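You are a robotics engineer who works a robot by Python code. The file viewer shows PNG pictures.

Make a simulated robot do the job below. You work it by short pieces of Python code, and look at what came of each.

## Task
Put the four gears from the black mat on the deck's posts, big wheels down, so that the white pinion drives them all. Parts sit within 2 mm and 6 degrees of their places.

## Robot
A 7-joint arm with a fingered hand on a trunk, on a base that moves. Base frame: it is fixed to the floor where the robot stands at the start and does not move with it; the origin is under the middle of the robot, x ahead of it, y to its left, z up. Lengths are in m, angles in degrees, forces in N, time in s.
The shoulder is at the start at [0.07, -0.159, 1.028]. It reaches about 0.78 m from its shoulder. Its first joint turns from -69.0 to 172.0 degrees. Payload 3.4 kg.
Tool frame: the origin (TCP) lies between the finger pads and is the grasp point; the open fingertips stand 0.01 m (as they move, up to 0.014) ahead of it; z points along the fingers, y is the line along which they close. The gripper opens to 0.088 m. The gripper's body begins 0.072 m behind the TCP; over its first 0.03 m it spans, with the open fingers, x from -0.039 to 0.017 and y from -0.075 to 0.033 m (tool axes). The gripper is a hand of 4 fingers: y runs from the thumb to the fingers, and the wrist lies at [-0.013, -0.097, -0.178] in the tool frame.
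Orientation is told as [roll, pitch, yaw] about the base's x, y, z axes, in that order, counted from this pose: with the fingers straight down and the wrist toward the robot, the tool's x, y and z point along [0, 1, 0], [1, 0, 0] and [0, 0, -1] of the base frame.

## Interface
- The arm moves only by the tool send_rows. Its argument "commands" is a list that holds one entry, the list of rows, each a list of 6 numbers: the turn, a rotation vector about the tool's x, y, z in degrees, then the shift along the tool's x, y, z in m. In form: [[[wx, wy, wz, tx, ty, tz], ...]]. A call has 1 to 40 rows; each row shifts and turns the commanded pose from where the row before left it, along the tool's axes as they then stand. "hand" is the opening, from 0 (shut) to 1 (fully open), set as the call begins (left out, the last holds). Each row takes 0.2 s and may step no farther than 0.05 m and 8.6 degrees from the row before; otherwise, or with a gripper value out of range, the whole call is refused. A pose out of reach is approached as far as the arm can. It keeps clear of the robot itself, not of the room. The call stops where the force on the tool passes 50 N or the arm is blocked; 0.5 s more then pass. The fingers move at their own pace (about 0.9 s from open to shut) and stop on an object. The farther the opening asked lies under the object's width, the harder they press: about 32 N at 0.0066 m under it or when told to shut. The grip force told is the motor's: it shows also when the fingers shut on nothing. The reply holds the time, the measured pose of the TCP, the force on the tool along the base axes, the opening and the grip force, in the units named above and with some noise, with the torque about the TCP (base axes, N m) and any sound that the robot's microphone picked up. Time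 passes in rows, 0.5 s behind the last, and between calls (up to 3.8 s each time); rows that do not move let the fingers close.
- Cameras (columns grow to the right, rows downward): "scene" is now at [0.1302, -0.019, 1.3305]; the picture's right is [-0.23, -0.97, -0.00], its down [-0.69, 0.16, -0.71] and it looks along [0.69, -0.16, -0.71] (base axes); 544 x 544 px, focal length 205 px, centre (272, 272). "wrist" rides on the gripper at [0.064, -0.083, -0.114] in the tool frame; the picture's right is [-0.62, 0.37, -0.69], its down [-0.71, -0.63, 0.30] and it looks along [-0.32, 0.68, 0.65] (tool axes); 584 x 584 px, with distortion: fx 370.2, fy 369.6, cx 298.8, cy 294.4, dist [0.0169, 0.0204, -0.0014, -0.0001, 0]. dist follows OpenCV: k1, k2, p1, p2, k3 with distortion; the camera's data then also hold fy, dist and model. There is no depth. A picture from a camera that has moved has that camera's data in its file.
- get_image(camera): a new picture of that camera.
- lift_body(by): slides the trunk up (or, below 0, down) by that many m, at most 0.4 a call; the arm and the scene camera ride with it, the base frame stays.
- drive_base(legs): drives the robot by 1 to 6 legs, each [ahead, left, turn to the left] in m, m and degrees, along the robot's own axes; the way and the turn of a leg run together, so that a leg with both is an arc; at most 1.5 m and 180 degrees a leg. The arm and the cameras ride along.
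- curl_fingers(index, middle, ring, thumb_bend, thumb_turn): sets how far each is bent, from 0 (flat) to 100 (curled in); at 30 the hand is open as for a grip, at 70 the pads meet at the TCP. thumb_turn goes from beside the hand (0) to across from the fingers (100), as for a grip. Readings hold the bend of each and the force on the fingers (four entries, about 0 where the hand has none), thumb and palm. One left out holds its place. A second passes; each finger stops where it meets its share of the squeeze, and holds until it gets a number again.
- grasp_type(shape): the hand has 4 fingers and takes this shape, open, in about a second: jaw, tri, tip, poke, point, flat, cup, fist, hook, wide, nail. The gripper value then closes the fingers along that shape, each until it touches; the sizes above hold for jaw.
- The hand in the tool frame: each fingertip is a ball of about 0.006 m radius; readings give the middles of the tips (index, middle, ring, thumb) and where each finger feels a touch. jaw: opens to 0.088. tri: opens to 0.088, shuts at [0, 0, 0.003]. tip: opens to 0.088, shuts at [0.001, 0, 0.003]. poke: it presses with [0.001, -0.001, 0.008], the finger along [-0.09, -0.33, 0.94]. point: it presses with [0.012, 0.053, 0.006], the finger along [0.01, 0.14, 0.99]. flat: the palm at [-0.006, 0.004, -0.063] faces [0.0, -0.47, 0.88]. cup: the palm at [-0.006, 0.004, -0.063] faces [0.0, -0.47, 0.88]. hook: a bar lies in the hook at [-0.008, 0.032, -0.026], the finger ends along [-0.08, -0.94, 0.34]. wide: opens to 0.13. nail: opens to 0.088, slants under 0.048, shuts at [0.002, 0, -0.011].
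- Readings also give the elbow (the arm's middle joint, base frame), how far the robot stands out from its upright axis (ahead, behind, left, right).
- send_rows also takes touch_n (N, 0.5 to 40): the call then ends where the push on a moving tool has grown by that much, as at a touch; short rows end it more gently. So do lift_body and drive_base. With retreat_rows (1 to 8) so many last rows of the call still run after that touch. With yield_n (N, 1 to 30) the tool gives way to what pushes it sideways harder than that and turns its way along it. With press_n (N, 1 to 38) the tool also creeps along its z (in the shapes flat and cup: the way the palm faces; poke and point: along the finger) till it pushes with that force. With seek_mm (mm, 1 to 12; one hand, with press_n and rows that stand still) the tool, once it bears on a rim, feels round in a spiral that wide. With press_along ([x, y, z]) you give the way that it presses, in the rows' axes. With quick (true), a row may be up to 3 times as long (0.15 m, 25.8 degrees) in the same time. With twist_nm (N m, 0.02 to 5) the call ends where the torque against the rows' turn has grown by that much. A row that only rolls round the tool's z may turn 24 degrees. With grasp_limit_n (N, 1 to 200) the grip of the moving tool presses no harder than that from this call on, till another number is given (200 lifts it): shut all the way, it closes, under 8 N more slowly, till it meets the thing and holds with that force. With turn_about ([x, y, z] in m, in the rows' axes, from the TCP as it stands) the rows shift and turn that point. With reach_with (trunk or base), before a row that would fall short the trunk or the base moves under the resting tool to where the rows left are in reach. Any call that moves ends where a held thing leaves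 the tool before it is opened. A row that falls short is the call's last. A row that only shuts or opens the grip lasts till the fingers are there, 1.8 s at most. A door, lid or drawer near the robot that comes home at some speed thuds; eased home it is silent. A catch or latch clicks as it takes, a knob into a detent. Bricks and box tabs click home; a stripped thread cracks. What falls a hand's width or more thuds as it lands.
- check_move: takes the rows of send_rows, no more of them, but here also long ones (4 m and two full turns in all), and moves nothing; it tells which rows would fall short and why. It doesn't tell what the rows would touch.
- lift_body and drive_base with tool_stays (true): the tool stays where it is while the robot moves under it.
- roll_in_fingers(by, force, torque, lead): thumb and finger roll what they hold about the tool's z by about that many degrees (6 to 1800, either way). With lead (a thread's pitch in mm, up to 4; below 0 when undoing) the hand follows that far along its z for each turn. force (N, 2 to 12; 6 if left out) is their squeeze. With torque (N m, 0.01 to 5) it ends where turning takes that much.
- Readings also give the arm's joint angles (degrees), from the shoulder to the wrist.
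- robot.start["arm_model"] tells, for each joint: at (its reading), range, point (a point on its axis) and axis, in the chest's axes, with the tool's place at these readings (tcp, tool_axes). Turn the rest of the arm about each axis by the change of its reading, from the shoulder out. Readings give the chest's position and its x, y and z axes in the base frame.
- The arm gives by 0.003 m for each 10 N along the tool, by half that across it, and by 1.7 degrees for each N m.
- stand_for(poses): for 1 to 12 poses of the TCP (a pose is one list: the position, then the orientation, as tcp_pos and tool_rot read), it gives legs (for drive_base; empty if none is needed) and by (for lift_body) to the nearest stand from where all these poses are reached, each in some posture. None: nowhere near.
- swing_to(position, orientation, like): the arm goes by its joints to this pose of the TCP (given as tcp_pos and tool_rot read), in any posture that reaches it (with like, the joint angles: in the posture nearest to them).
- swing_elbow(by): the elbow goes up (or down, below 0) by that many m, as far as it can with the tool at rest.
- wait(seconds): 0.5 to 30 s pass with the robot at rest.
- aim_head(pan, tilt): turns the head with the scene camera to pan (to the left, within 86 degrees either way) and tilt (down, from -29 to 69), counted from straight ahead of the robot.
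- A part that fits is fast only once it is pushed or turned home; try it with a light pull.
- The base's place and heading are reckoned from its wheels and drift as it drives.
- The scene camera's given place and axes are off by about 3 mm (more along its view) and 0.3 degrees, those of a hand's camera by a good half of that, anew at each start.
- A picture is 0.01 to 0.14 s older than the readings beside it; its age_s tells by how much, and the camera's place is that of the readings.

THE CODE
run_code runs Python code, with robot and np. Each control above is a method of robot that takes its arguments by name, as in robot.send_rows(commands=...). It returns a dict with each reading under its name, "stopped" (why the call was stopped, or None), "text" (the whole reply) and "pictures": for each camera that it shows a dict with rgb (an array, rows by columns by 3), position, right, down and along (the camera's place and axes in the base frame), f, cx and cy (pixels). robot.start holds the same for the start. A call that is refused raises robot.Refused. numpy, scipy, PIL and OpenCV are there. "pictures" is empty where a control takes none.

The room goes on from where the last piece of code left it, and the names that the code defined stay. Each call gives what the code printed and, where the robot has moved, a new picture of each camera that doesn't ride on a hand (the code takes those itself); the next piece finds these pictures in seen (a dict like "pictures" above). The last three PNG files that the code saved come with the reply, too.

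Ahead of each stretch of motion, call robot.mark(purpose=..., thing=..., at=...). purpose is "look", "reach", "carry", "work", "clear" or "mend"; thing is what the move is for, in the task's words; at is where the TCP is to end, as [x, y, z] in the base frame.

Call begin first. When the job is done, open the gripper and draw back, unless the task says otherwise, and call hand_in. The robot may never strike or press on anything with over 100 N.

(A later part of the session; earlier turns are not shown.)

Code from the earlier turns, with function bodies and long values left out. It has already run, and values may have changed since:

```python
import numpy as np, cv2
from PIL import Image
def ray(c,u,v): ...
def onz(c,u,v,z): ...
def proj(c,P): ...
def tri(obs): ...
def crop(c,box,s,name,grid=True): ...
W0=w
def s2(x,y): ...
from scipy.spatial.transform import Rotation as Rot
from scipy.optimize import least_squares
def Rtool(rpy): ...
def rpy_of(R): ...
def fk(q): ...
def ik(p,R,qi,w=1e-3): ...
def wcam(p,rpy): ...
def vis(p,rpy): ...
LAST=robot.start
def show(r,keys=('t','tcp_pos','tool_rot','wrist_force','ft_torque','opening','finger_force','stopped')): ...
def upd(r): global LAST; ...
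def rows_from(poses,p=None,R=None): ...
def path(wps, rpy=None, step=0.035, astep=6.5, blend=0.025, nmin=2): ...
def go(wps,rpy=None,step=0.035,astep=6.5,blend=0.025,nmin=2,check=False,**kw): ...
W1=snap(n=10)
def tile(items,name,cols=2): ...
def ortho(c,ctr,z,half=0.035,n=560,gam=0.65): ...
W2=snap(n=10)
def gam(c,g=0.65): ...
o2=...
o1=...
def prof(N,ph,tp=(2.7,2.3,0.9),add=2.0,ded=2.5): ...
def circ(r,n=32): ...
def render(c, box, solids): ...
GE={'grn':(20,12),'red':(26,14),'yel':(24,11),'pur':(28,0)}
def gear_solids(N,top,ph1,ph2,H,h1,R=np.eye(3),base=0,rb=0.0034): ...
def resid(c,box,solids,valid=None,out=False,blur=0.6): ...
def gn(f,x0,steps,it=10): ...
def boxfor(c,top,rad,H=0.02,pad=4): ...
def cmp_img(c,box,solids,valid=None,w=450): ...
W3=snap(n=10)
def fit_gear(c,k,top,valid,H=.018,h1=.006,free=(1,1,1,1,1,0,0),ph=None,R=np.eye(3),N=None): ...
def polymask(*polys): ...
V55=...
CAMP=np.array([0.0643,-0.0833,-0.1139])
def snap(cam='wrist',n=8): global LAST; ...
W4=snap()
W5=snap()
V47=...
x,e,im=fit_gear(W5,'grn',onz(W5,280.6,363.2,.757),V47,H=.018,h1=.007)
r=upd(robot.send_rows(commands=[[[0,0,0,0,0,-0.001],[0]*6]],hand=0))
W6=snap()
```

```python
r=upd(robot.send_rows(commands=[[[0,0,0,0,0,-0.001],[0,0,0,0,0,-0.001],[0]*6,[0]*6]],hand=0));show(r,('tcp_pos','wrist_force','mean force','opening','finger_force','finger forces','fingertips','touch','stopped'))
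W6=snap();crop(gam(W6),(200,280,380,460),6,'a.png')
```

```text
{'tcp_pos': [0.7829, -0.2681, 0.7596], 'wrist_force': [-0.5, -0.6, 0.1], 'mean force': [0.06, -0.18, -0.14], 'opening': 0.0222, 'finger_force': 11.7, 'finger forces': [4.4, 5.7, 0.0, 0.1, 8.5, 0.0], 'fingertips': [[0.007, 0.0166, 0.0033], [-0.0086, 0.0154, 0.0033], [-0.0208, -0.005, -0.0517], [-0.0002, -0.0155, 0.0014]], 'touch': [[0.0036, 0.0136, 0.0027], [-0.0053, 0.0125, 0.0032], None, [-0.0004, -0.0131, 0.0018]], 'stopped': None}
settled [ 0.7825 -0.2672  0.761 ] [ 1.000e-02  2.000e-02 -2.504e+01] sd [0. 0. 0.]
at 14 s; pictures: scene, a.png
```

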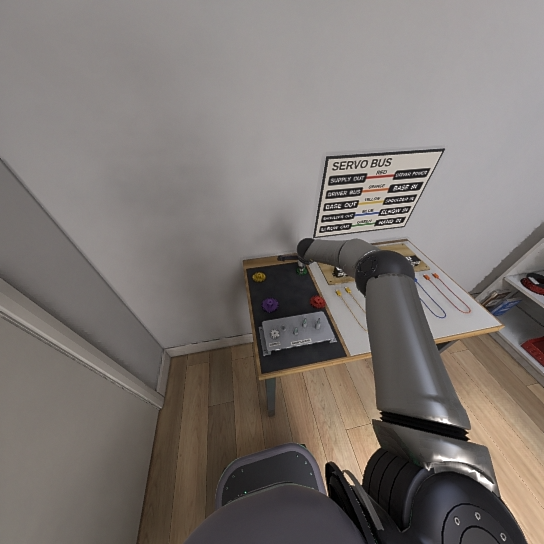

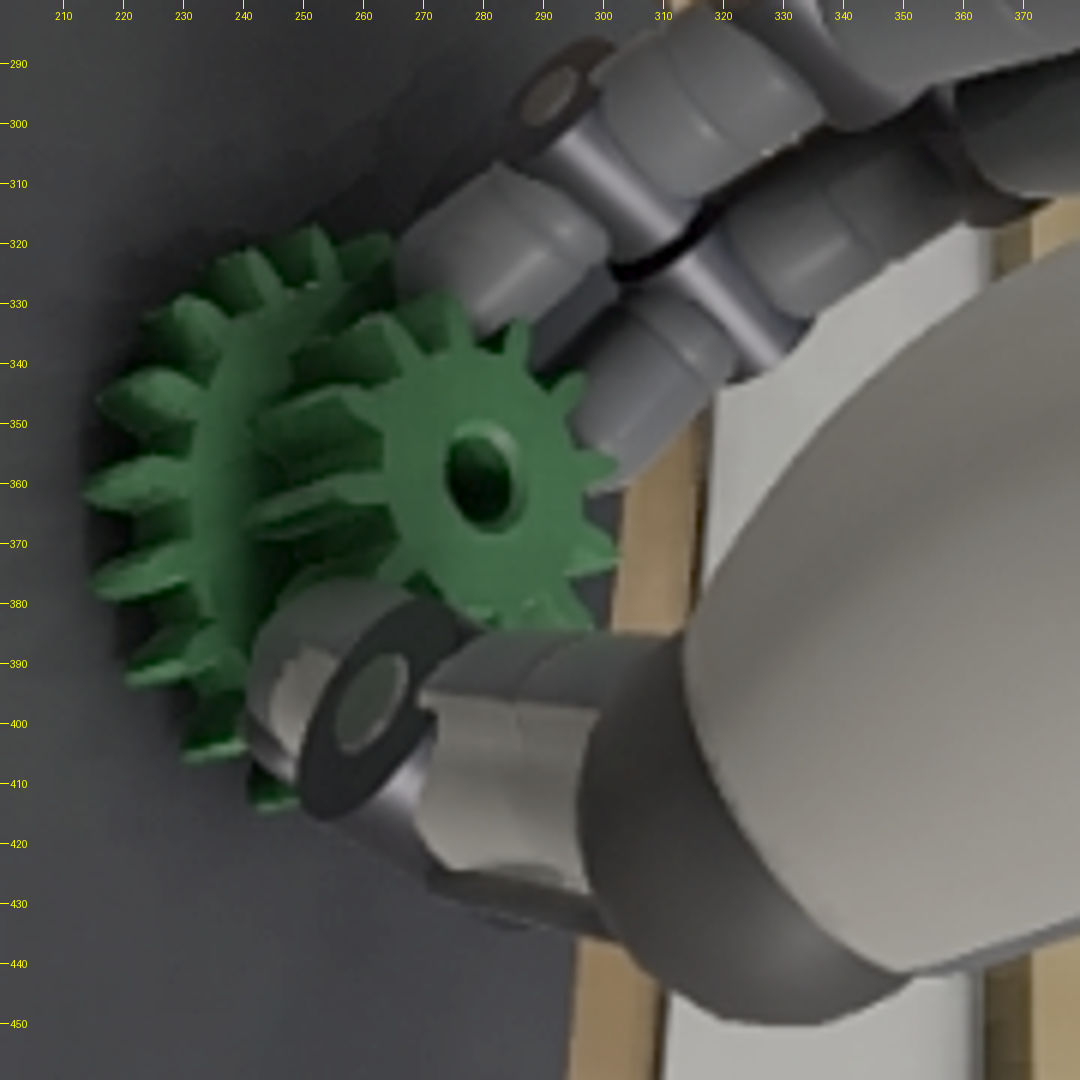

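```python
def fit_full(c,k,x0,valid,steps=(2e-4,2e-4,2e-4,.5,.9,0,0,.7,.7),it=12):
    N=GE[k];box=boxfor(c,np.array(x0[:3]),(N[0]+4)/1000)
    def sol(x): return gear_solids(N,x[:3],x[3],x[4],x[5],x[6],Rot.from_rotvec(np.radians([x[7],x[8],0])).as_matrix(),rb=0.0034)
    f=lambda x:resid(c,box,sol(x),valid)
    st=np.array(steps);st[4]*=N[1]>0
    x,e=gn(f,x0,st*2,it//2);x,e=gn(f,x,st,it)
    return x,e,cmp_img(c,box,sol(x),valid,500)
VH=polymask([(239,400),(241,385),(250,375),(265,375),(280,383),(312,383),(320,365),(360,325),(430,305),(584,305),(584,584),(320,470),(250,418)],[(300,384),(303,355),(296,340),(288,331),(276,328),(264,325),(262,310),(300,270),(400,250),(400,404)])
o,d=ray(W6,280.2,358.6)
ims=[]
for z in (0.758,0.761,0.764):
    top=o+d*(z-o[2])/d[2]
    x,e,im=fit_gear(W6,'grn',top,VH,H=.018,h1=.007)
    x,e,im=fit_full(W6,'grn',[*x,0,0],VH);print(np.round(x,4).tolist(),round(e,1),'tool',(W6['R'].T@(x[:3]-W6['tcp'])).round(4))
ims+=im
x5,e,im=fit_full(W5,'grn',[0.7818, -0.2655, 0.7597, 6.9686, 20.5523, 0.018, 0.007,0,0],V47);print(np.round(x5,4).tolist(),round(e,1));ims+=im
tile(ims,'b.png')
# white pinion
def pin_solids(x): return [(prof(12,x[3]),-x[4],0,np.array(x[:3]),np.eye(3),1,4),(circ(.003),0,0,np.array(x[:3]),np.eye(3),3,0)]
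def fit_pin(c,x0,valid=None,free=(1,1,1,1,0)):
    uv=proj(c,np.vstack([np.c_[circ(.0155),np.full(32,z)]+x0[:3] for z in (0,-.007)]));box=np.r_[uv.min(0)-2,uv.max(0)+2].clip(0,584).astype(int)
    f=lambda x:resid(c,box,pin_solids(x),valid)
    x0=list(x0)
    if x0[3] is None: x0[3]=min(np.arange(0,30,3),key=lambda a:(f([*x0[:3],a,x0[4]])**2).sum())
    x,e=gn(f,x0,np.array([2e-4,2e-4,3e-4,.8,3e-4])*free,12);return x,e,cmp_img(c,box,pin_solids(x),valid,500)
xp,e,im=fit_pin(W1,[*onz(W1,63.4,341.6,.777),None,.007],free=(1,1,1,1,1));print(xp.round(4).tolist(),e);tile(im,'a.png')
```

```text
[0.7831, -0.2663, 0.7624, 12.9739, 19.8202, 0.018, 0.007, 6.9799, -4.698] 79.3 tool [ 0.001   0.0001 -0.0015]
[0.7827, -0.2657, 0.7632, 13.215, 20.6353, 0.018, 0.007, 7.2833, -4.9223] 80.8 tool [ 0.0014 -0.0005 -0.0023]
[0.7822, -0.2648, 0.7643, 13.0354, 20.6338, 0.018, 0.007, 6.8158, -4.8071] 80.9 tool [ 0.002  -0.0013 -0.0034]
[0.7816, -0.2652, 0.76, 8.0826, 20.7262, 0.018, 0.007, 3.9838, -0.205] 90.0
[0.5264, -0.0967, 0.7748, 27.6863, 0.0204] 48.63364707716026
at 14 s; pictures: b.png, a.png
```

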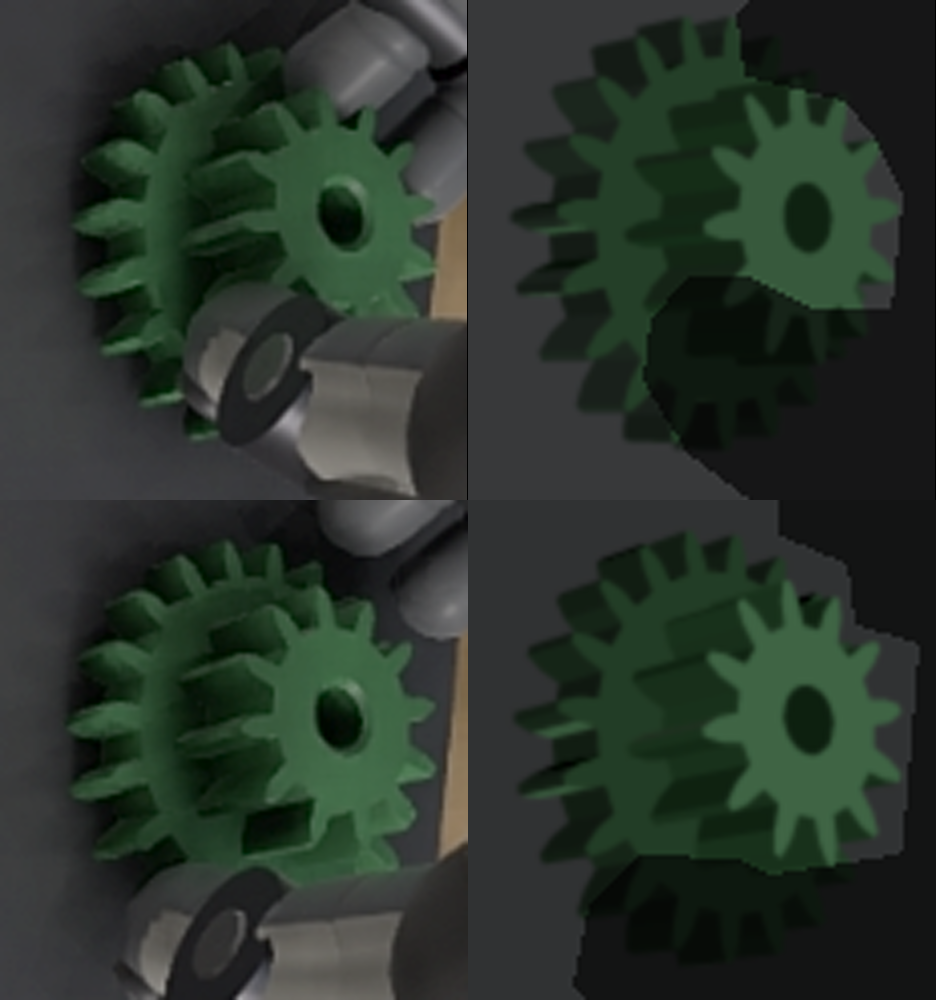

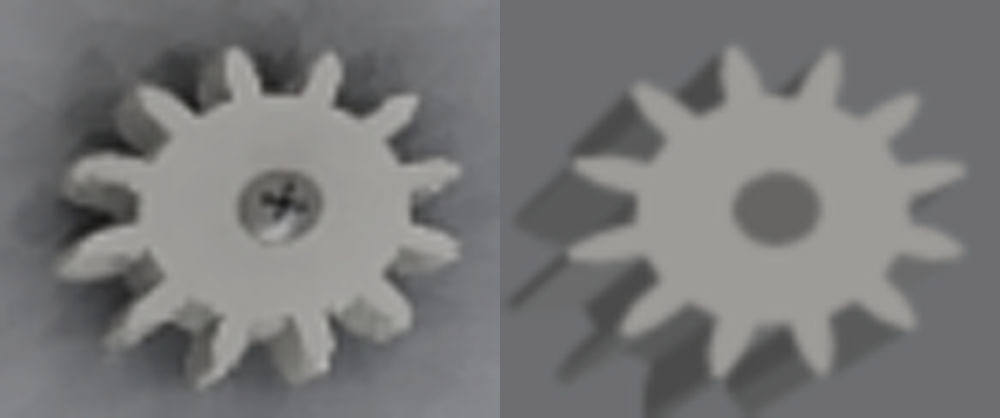

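```python
from scipy.ndimage import map_coordinates, distance_transform_edt, gaussian_filter
def rays(c,uv):
    K=np.array([[c['f'],0,c['cx']],[0,c['fy'],c['cy']],[0,0,1]])
    xy=cv2.undistortPoints(uv.reshape(-1,1,2).astype(float),K,np.array(c['dist'],float))[:,0]
    return c['along']+xy[:,:1]*c['right']+xy[:,1:]*c['down']
def inside(N,ph,xy):
    r=np.hypot(xy[:,0],xy[:,1])*1000
    if N==0: return r<11
    a=(np.degrees(np.arctan2(xy[:,1],xy[:,0]))-ph+180/N)%(360/N)-180/N
    w=np.interp(r,[N-2.5,N,N+2],[2.7,2.3,.9])/2
    return (r<N-2.5)|((r<N+2)&(np.abs(np.radians(a))*r<w))
def chroma(c):
    I=c['rgb'].astype(float);return np.sqrt(np.maximum(I.max(2)-I.min(2)-4,0)+4)
def template(c,k,x,valid):
    N=GE[k];box=boxfor(c,np.array(x[:3]),(N[0]+4)/1000);H,h1=x[5],x[6]
    U,V=np.meshgrid(np.arange(box[0],box[2]),np.arange(box[1],box[3]));uv=np.c_[U.ravel(),V.ravel()]
    D=rays(c,uv);Z=np.full(len(uv),np.nan)
    for dz in np.arange(0,H+1e-6,.00025):
        P=c['position']+D*((x[2]-dz-c['position'][2])/D[:,2])[:,None]
        hit=inside(N[1],x[4],P[:,:2]-x[:2]) if dz<H-h1 else inside(N[0],x[3],P[:,:2]-x[:2])
        Z[np.isnan(Z)&hit]=x[2]-dz
    Z=Z.reshape(U.shape);dist,ix=distance_transform_edt(np.isnan(Z),return_indices=True);Z=Z[ix[0],ix[1]].ravel()
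    m=(dist.ravel()<2.5)&valid[uv[:,1],uv[:,0]]
    P=c['position']+D*((Z-c['position'][2])/D[:,2])[:,None]
    return dict(P=(P-x[:3])[m],uv=uv[m],img=chroma(c),x=np.array(x),k=k)
def track(T,c,valid,top0,rv0=(0,0,0),fixz=None,out=None):
    I=chroma(c);s=np.r_[np.array(top0)*1000,rv0].astype(float)
    def pts(s): return proj(c,T['P']@Rot.from_rotvec(np.radians(s[3:6])).as_matrix().T+s[:3]/1000)
    for sg in (2.5,1.3,.7):
        A=gaussian_filter(T['img'],sg)[T['uv'][:,1],T['uv'][:,0]];B=gaussian_filter(I,sg)
        uv=pts(s);m=map_coordinates(cv2.erode(valid.astype(np.uint8),np.ones((3,3))),uv.T[::-1],order=0)>0
        def f(s):
            b=map_coordinates(B,pts(s)[m].T[::-1],order=1);M=np.c_[A[m],np.ones(m.sum())]
            e=b-M@np.linalg.lstsq(M,b,rcond=None)[0]
            return e if fixz is None else np.r_[e,(s[2]-fixz*1000)*100]
        r=least_squares(f,s,diff_step=None,x_scale=1.,loss='soft_l1',f_scale=.4);s=r.x
    R=Rot.from_rotvec(np.radians(s[3:6])).as_matrix()
    return s[:3]/1000,R,s[3:6],float(np.sqrt(np.mean(r.fun**2)))
ZT=0.7592
x5,e,im=fit_gear(W5,'grn',onz(W5,280.6,363.2,ZT),V47,H=.018,h1=.007,free=(0,0,0,1,1,0,0));print(x5.round(4).tolist())
TG=template(W5,'grn',x5,V47)
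top,Rg,rv,e=track(TG,W4,V55,onz(W4,251.8,368.4,ZT));print('check W4',top.round(4),rv.round(1),e)
for z in (.759,.763):
    top,Rg,rv,e=track(TG,W6,VH,onz(W6,280.2,358.6,z));print('W6',top.round(4),rv.round(1),e,'tool',(W6['R'].T@(top-W6['tcp'])).round(4))
```

```text
[0.7824, -0.2661, 0.7592, 7.8324, 20.9931, 0.018, 0.007]
check W4 [ 0.7816 -0.2675  0.7578] [ 0.3  0.  -0.2] 0.5820650595849185
W6 [ 0.7839 -0.2676  0.7618] [ 0.4  1.5 -0.5] 0.4158359064149379 tool [ 0.0002  0.0014 -0.0008]
W6 [ 0.7839 -0.2676  0.7618] [ 0.4  1.5 -0.5] 0.4158356338171744 tool [ 0.0002  0.0014 -0.0008]
at 14 s; pictures: none, as the robot has not moved
```

```python
def hold_from(c,top,Rg): return dict(p=c['R'].T@(top-c['tcp']),R=c['R'].T@Rg)
HOLD=hold_from(W6,top,Rg)
def tool_for(HOLD,top,dphase):
    R=Rot.from_euler('z',dphase,degrees=True).as_matrix()@HOLD['R'].T
    return np.array(top)-R@HOLD['p'],rpy_of(R)
p_,rpy_=tool_for(HOLD,[0.5385,-0.126,0.848],11.3-x5[3]);print(p_,rpy_)
c0=np.array(LAST['tcp_pos'])
wp=[c0+[0,0,0.05],[0.60,-0.16,0.86],p_]
go(wp,rpy_,check=True)
robot.mark(purpose='carry',thing='green gear',at=[0.5385,-0.126,0.79])
r=go(wp,rpy_,step=0.03);show(r,('finger forces','fingertips','touch','joint angles','joints allow a turn about the tool\'s z of'))
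W7=snap();Image.fromarray(gam(W7)['rgb']).resize((1168,1168),Image.BICUBIC).save('w.png');crop(gam(W7),(100,280,320,480),6,'a.png')
```

```text
[ 0.53715153 -0.12568887  0.84716049] [  0.2962436   -1.45328683 -21.07695706]
every row is in reach
fingertips at the last pose, as now bent (base frame): [[0.554, -0.126, 0.843], [0.548, -0.14, 0.843], [0.523, -0.145, 0.897], [0.522, -0.121, 0.843]]
{'t': 17.9, 'tcp_pos': [0.5373, -0.1253, 0.8457], 'tool_rot': [0.3, -1.4, -21.3], 'wrist_force': [-0.5, 0.3, 0.5], 'ft_torque': [0.01, 0.03, -0.01], 'opening': 0.0192, 'finger_force': 14.9, 'stopped': None}
{'finger forces': [9.0, 12.3, 0.1, 0.0, 15.0, 0.0], 'fingertips': [[0.0087, 0.0155, 0.0026], [-0.0068, 0.0147, 0.0029], [-0.0209, -0.004, -0.0554], [0.0001, -0.015, 0.0022]], 'touch': [[0.0054, 0.0141, 0.0028], [-0.0047, 0.013, 0.0047], None, [0.0003, -0.0126, 0.0015]], 'joint angles': [151.6, 19.5, 21.9, 134.8, 68.1, 44.7, -52.6], "joints allow a turn about the tool's z of": [320.0, -250.0]}
settled [ 0.5375 -0.1238  0.8461] [  0.46  -1.48 -21.24] sd [0. 0. 0.]
at 18 s; pictures: scene, w.png, a.png
```

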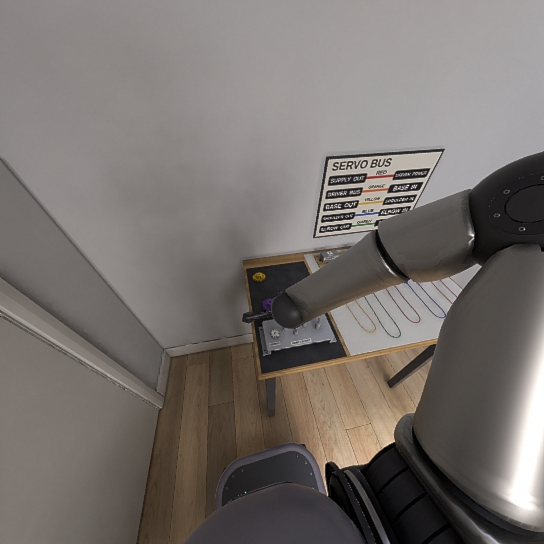

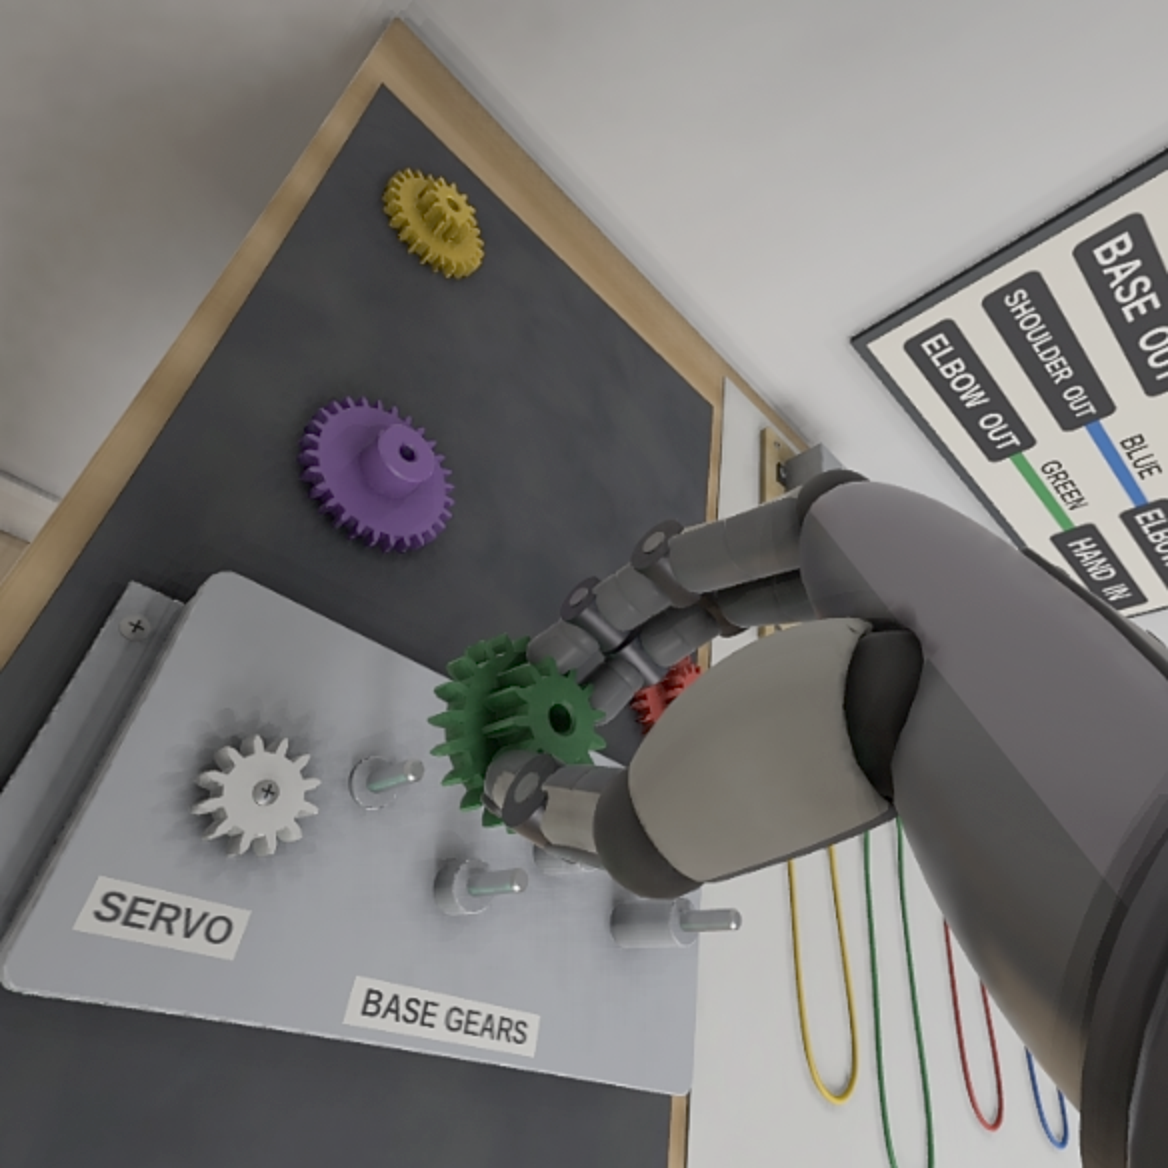

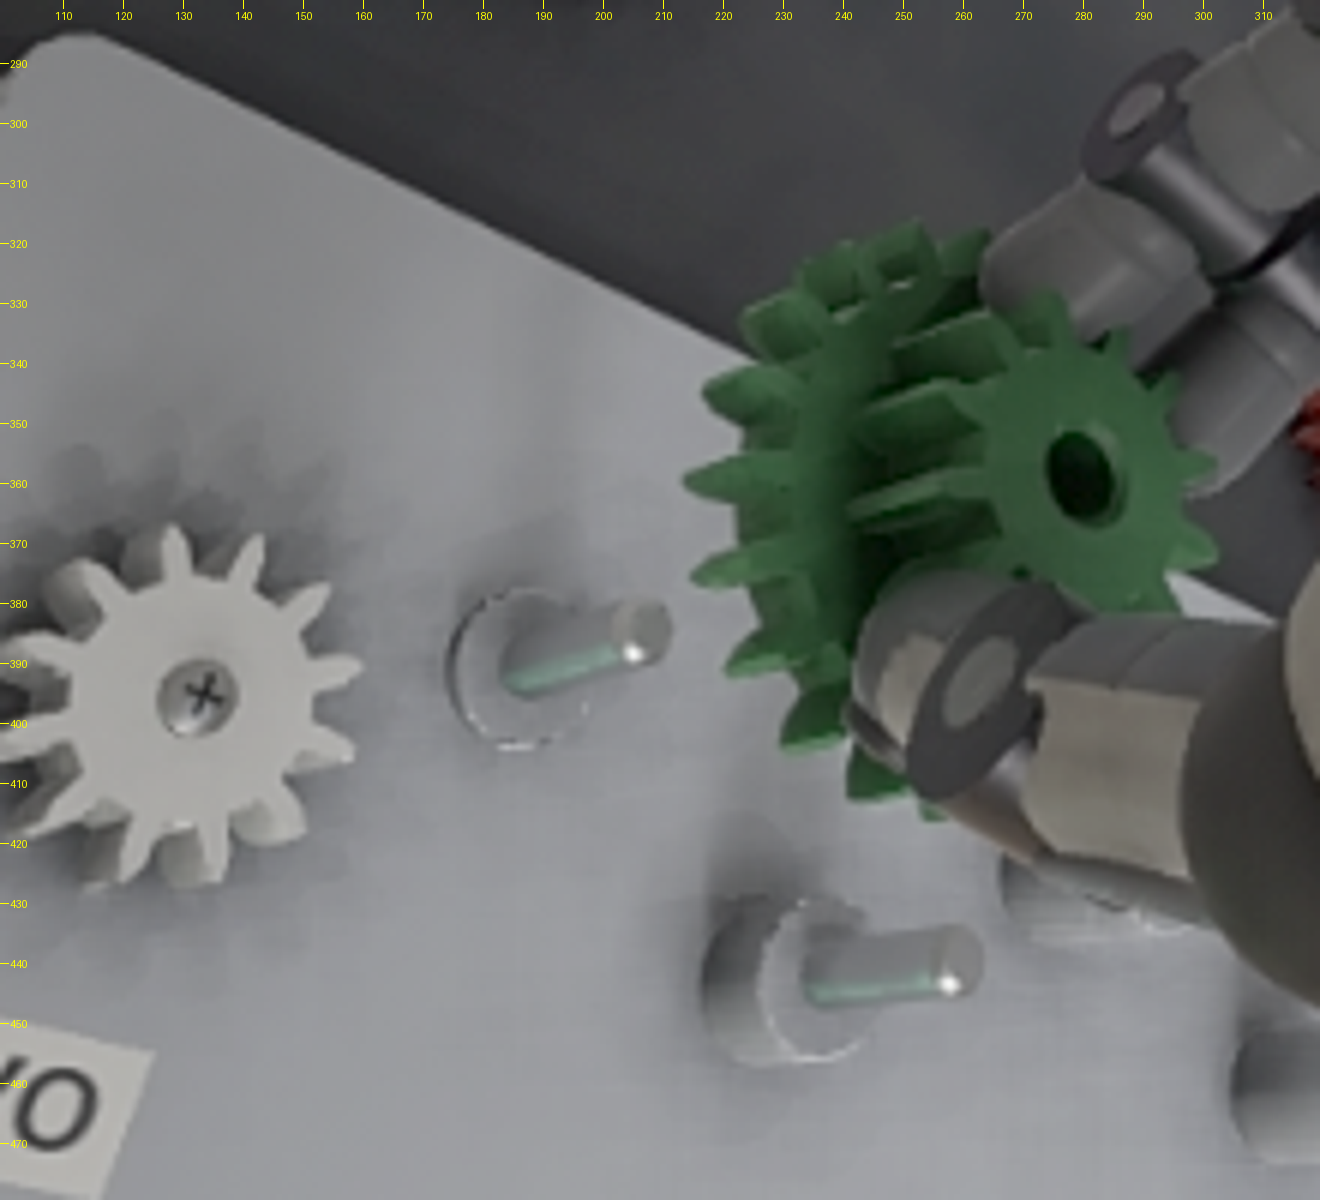

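```python
W7b=gam(W7)
tile([(W7b,(170,370,220,410),12),(W7b,(215,420,265,460),12),(W7b,(325,440,375,480),12),(W7b,(180,205,230,245),12),(W7b,(200,82,250,122),12),(gam(W3),(0,128,50,168),12)],'a.png')
```

```text
at 18 s; pictures: a.png
```

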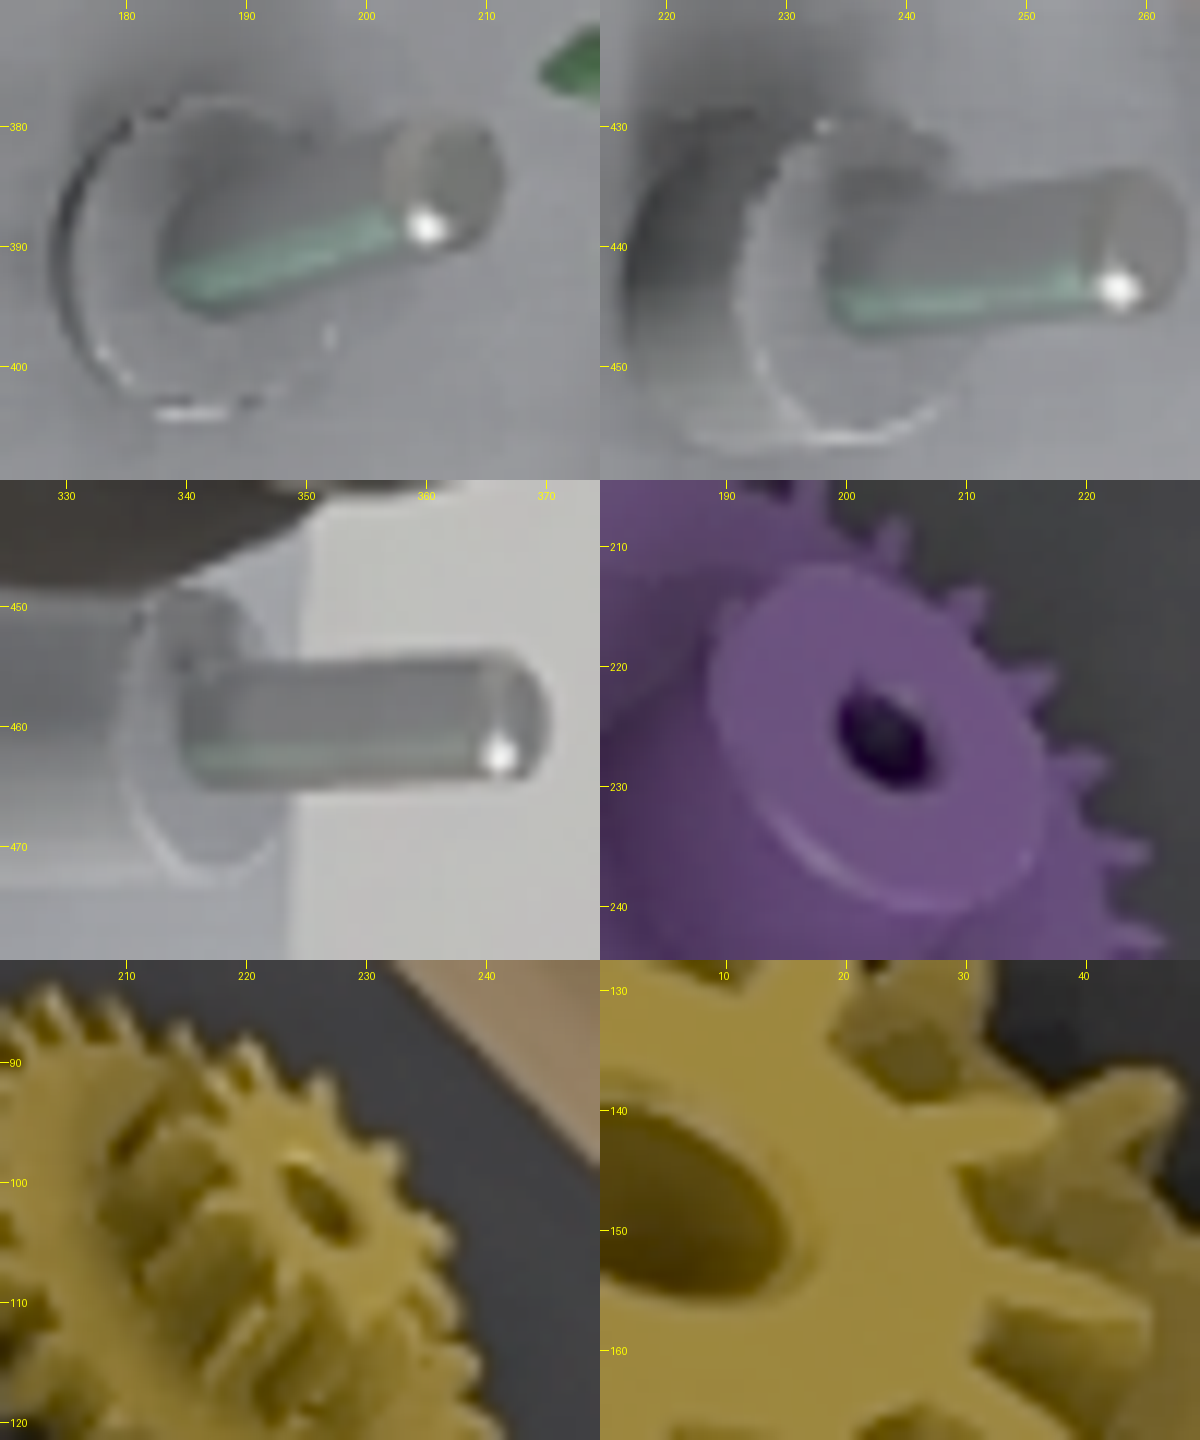

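```python
o1.update(p1=(131.1,328.1),p2=(181.9,368.4),p3=(235.5,350.5),p4=(282.6,379.2),pin=(63.5,341.6))
OBS={'W0':(W0,dict(pin=(269.2,559.2),red=(383.2,538.1))),'W1':(W1,o1),'W2':(W2,o2),'W3':(W3,dict(yel=(4.2,147.2))),
 'W7':(W7,dict(pin=(132.4,395.7),p1=(207.5,384.6),s1=(187.0,390.7),p2=(259.8,439.4),s2=(236.4,442.7),p4=(367.8,459.1),s4=(341.6,460.2),pur=(203.5,225.7),yel=(226.3,101.8)))}
def adj(c,dp,dr):
    R=Rot.from_rotvec(np.radians(dr)).as_matrix();d=dict(c);d['position']=c['position']+dp
    for k in('right','down','along'): d[k]=R@c[k]
    if 'R' in c: d['R']=R@c['R'];d['tcp']=d['position']-d['R']@CAMP
    return d
def bundle(OBS,verbose=True):
    names=list(OBS)
    def unpack(x):
        P={}
        for i in range(4):
            P['s%d'%(i+1)]=np.r_[x[2*i:2*i+2],x[8]+i*x[9]]/1000;P['p%d'%(i+1)]=P['s%d'%(i+1)]+[0,0,x[10]/1000]
        P['pin']=x[11:14]/1000;P['pur']=x[14:17]/1000
        for j,k in enumerate(('yel','red','grn')): P[k]=np.r_[x[18+2*j:20+2*j],x[17]]/1000
        C={}
        for j,n in enumerate(names):
            v=x[31+6*j:37+6*j];c=OBS[n][0];dp=v[:3]/1000;dr=v[3:]+np.stack([c['right'],c['down'],c['along']],1)@x[28:31]
            if n in('W0','W1'): dp=dp+np.r_[x[24:26]/1000,0]+np.cross([0,0,np.radians(x[26])],c['position']);dr=dr+[0,0,x[26]]
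            C[n]=adj(c,dp,dr)
        return P,C
    def f(x):
        P,C=unpack(x);e=[]
        for n in names:
            for k,uv in OBS[n][1].items(): e+=list((proj(C[n],P[k])[0]-uv)/0.4)
        e+=list(x[24:26]/4)+[x[26]/.3]+list(x[28:31]/.17)+list(x[31:]/np.tile([.8,.8,.8,.12,.12,.12],len(names)))+[(x[27]-.3)/.4]
        ch=['pin','s1','s2','s3','s4']
        e+=[(1000*np.linalg.norm((P[ch[i+1]]-P[ch[i]])[:2])-D-x[27])/1.0 for i,D in enumerate((32,38,37,39))]
        return np.array(e)
    x0=np.r_[538,-125,517,-157,535,-190,520,-226,770,7.5,20,526,-96,776,652,-110,761,759,792,-97,625,-276,761,-218,np.zeros(7+6*len(names))]
    r=least_squares(f,x0,loss='soft_l1');P,C=unpack(r.x)
    if verbose:
        print('cost',r.cost,'step,len',r.x[9:11].round(2),'base',r.x[24:27].round(2),'c',r.x[27].round(2),'he',r.x[28:31].round(2))
        for k in P: print(k,P[k].round(4))
        ch=['pin','s1','s2','s3','s4'];print([round(1000*np.linalg.norm((P[ch[i+1]]-P[ch[i]])[:2]),1) for i in range(4)])
        for j,n in enumerate(names): print(n,r.x[31+6*j:37+6*j].round(2))
    return P,C
PB,CB=bundle(OBS)
c=CB['W7']
top,Rg,rv,e=track(TG,c,VH,c['tcp']+c['R']@HOLD['p'],Rot.from_matrix(c['R']@HOLD['R']).as_rotvec(degrees=True));print(top.round(4),rv.round(1),e,hold_from(c,top,Rg)['p'].round(4),c['tcp'].round(4))
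xp,e,im=fit_pin(c,[*PB['pin'],None,.007]);print(xp.round(4).tolist(),e)
```

```text
cost 9.707380581041486 step,len [ 7.94 20.04] base [-0.42 -0.32  0.1 ] c 0.19 he [ 0.    0.06 -0.02]
s1 [ 0.5377 -0.1248  0.771 ]
p1 [ 0.5377 -0.1248  0.791 ]
s2 [ 0.5172 -0.1569  0.7789]
p2 [ 0.5172 -0.1569  0.799 ]
s3 [ 0.5347 -0.1897  0.7868]
p3 [ 0.5347 -0.1897  0.8069]
s4 [ 0.5199 -0.226   0.7948]
p4 [ 0.5199 -0.226   0.8148]
pin [ 0.5258 -0.0957  0.7771]
pur [ 0.6524 -0.109   0.7616]
yel [ 0.7928 -0.0962  0.7582]
red [ 0.6251 -0.2746  0.7582]
grn [ 0.7617 -0.2179  0.7582]
[np.float64(31.4), np.float64(38.1), np.float64(37.1), np.float64(39.2)]
W0 [ 0.12 -0.26  0.4  -0.11 -0.04  0.04]
W1 [-0.14  0.24  0.09  0.03 -0.01 -0.01]
W2 [ 0.1   0.75  0.12  0.01 -0.03 -0.01]
W3 [ 0.   -0.1  -0.03 -0.01  0.   -0.  ]
W7 [-0.09 -0.52 -0.73  0.03  0.03 -0.02]
[ 0.5386 -0.1238  0.8471] [1.6 1.7 2.6] 0.540776034029367 [ 0.001   0.001  -0.0017] [ 0.5374 -0.1244  0.8454]
[0.5257, -0.0959, 0.776, 27.5951, 0.007] 102.99615865222815
at 18 s; pictures: none, as the robot has not moved
```

```python
def setcur(c):
    global LAST
    LAST=dict(LAST);LAST['tcp_pos']=c['tcp'];LAST['tool_rot']=rpy_of(c['R'])
def mesh_phase(Pa,Na,pha,Pb,Nb):
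    th=np.degrees(np.arctan2(Pb[1]-Pa[1],Pb[0]-Pa[0]));d=(pha-th+180/Na)%(360/Na)-180/Na
    return (th+180-d*Na/Nb+180/Nb)%(360/Nb)
HOLD=hold_from(c,top,Rg);setcur(c)
phG=mesh_phase(PB['pin'],12,27.6,PB['s1'],20);print(phG)
p_,rpy_=tool_for(HOLD,PB['p1']+[0,0,0.018+0.004],phG-x5[3]);print(p_,rpy_)
r=go([p_],rpy_,step=0.012)
W8=snap();crop(gam(W8),(100,280,320,480),6,'a.png')
top,Rg,rv,e=track(TG,W8,VH,W8['tcp']+W8['R']@HOLD['p'],Rot.from_matrix(W8['R']@HOLD['R']).as_rotvec(degrees=True));print(top.round(4),rv.round(1),e,hold_from(W8,top,Rg)['p'].round(4))
print(proj(W8,[PB[k] for k in('pin','s1','p1','s2','p2','p4')]).round(1))
```

```text
10.142388686198686
[ 0.53650437 -0.12539428  0.81127115] [ -0.38594551  -3.69448874 -21.5434745 ]
{'t': 19.1, 'tcp_pos': [0.536, -0.1282, 0.8112], 'tool_rot': [-0.5, -3.5, -21.3], 'wrist_force': [-0.5, -0.1, -0.2], 'ft_torque': [0.0, 0.03, -0.02], 'opening': 0.0192, 'finger_force': 14.7, 'stopped': None}
settled [ 0.5348 -0.1264  0.8114] [ -0.38  -3.44 -21.3 ] sd [0. 0. 0.]
[ 0.5369 -0.1271  0.8119] [0.6 0.6 2.5] 0.5557737727122627 [ 0.0001  0.0022 -0.0003]
[[163.  376.5]
 [218.6 374.6]
 [244.9 365.4]
 [273.8 432.6]
 [303.8 427.7]
 [414.2 450.5]]
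at 19 s; pictures: scene, a.png
```

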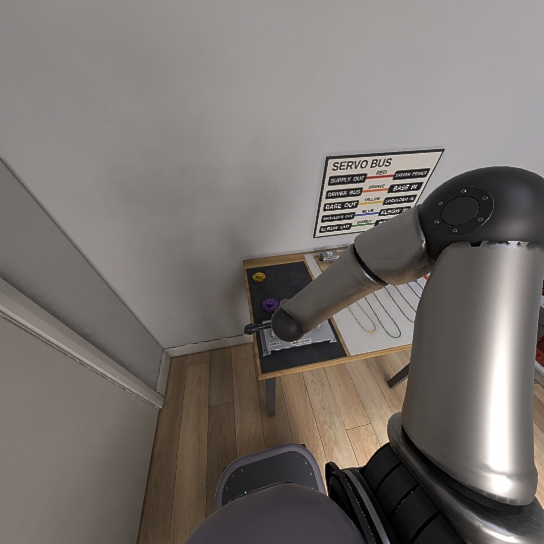

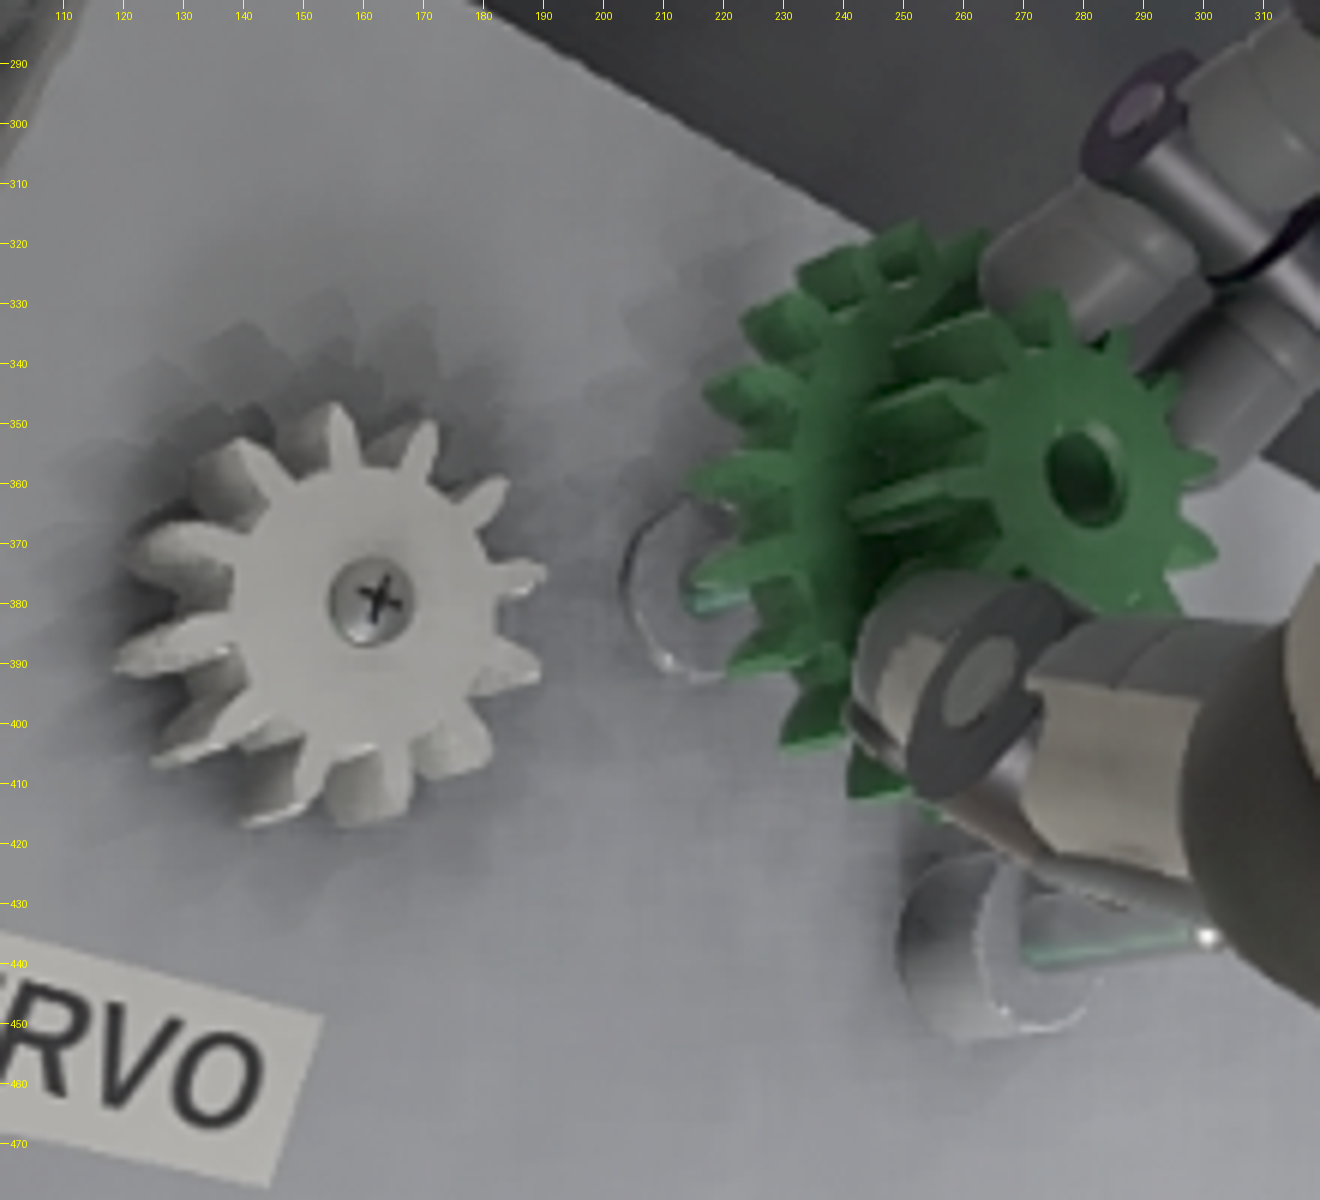

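```python
OBS['W8']=(W8,dict(pin=(161.4,379.7),s1=(217.3,377.7),s2=(272.8,436.3),p2=(302.5,431.7)))
PB,CB=bundle(OBS)
c=CB['W8']
top,Rg,rv,e=track(TG,c,VH,c['tcp']+c['R']@HOLD['p'],Rot.from_matrix(c['R']@HOLD['R']).as_rotvec(degrees=True));print(top.round(4),rv.round(1),e,hold_from(c,top,Rg)['p'].round(4),c['tcp'].round(4))
hp=np.array([0.0006,0.0015,-0.001]);top2=c['tcp']+c['R']@hp;print(proj(c,[top,top2]))
bot=top2+Rg@[0,0,-.018];print('bottom',bot.round(4),'offset to post mm',((PB['p1']-bot)*1000).round(1))
```

```text
cost 11.326705043245742 step,len [ 7.96 20.03] base [-0.84 -0.03  0.08] c 0.23 he [ 0.01  0.04 -0.04]
s1 [ 0.5374 -0.1249  0.7704]
p1 [ 0.5374 -0.1249  0.7904]
s2 [ 0.5168 -0.1572  0.7784]
p2 [ 0.5168 -0.1572  0.7984]
s3 [ 0.5343 -0.19    0.7863]
p3 [ 0.5343 -0.19    0.8064]
s4 [ 0.5195 -0.2264  0.7943]
p4 [ 0.5195 -0.2264  0.8143]
pin [ 0.5254 -0.0956  0.7768]
pur [ 0.6523 -0.1091  0.761 ]
yel [ 0.793  -0.0962  0.7576]
red [ 0.6249 -0.275   0.7576]
grn [ 0.7618 -0.2182  0.7576]
[np.float64(31.6), np.float64(38.3), np.float64(37.2), np.float64(39.4)]
W0 [ 0.11 -0.23  0.37 -0.1  -0.04  0.04]
W1 [-0.15  0.22  0.17  0.02 -0.01 -0.02]
W2 [-0.08  0.82  0.13  0.01 -0.02 -0.03]
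W3 [-0.06 -0.23 -0.1  -0.02  0.01 -0.01]
W7 [-0.48 -0.43 -0.79  0.04  0.04 -0.05]
W8 [ 0.86  0.03  0.03 -0.   -0.02  0.09]
[ 0.5379 -0.127   0.812 ] [0.5 0.6 2.6] 0.5558263427108142 [ 0.0001  0.0022 -0.0003] [ 0.5359 -0.1264  0.8116]
[[280.60137014 358.04275172]
 [280.29956704 358.25273404]]
bottom [ 0.5372 -0.1262  0.7947] offset to post mm [ 0.2  1.3 -4.2]
at 19 s; pictures: none, as the robot has not moved
```

```python
setcur(c);p0=np.array(LAST['tcp_pos']);Rc=c['R']
def descend(dxy,depth,first=0.002,step=0.002,touch=5,dyaw=0,Rfix=None,**kw):
    p0=np.array(LAST['tcp_pos']);Rc=Rtool(LAST['tool_rot']);Rn=Rot.from_euler('z',dyaw,degrees=True).as_matrix()@Rc
    if Rfix is not None: Rn=Rfix@Rn
    a=p0+[dxy[0],dxy[1],-first*.3];P=[(a,Rn),(p0+[dxy[0],dxy[1],-first],Rn)]
    n=int(np.ceil((depth-first)/step))
    P+=[(p0+[dxy[0],dxy[1],-first-(depth-first)*(i+1)/n],Rn) for i in range(n)]
    r=upd(robot.send_rows(commands=[rows_from(P)],touch_n=touch,**kw));show(r);show(r,('finger forces','fingertips','touch'));print([l for l in r['text'].split('\n') if 'sound' in l or 'hear' in l]);return r
robot.mark(purpose='carry',thing='green gear',at=[0.536,-0.125,0.787])
r=descend((0,0.0016),0.0245)
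W9=snap();crop(gam(W9),(130,280,350,480),6,'a.png')
```

```text
{'t': 20.3, 'tcp_pos': [0.536, -0.1268, 0.8116], 'tool_rot': [-0.5, -3.5, -21.3], 'wrist_force': [0.4, -0.3, 1.5], 'ft_torque': [0.0, 0.0, 0.04], 'opening': 0.0192, 'finger_force': 15.3, 'stopped': "stopped in row 4: the force on the tool changed by as much as was asked; the commanded pose now lies on the row's line, as far along as the tool got"}
{'finger forces': [10.2, 13.7, 0.0, 0.1, 16.7, 0.1], 'fingertips': [[0.0087, 0.0155, 0.0026], [-0.0068, 0.0147, 0.0029], [-0.0209, -0.004, -0.0554], [0.0001, -0.015, 0.0022]], 'touch': [[0.0052, 0.0136, 0.004], [-0.0053, 0.0133, 0.0039], None, [0.0005, -0.0119, 0.0019]]}
[]
settled [ 0.5357 -0.126   0.8115] [ -0.35  -3.5  -21.3 ] sd [0. 0. 0.]
at 20 s; pictures: scene, a.png
```

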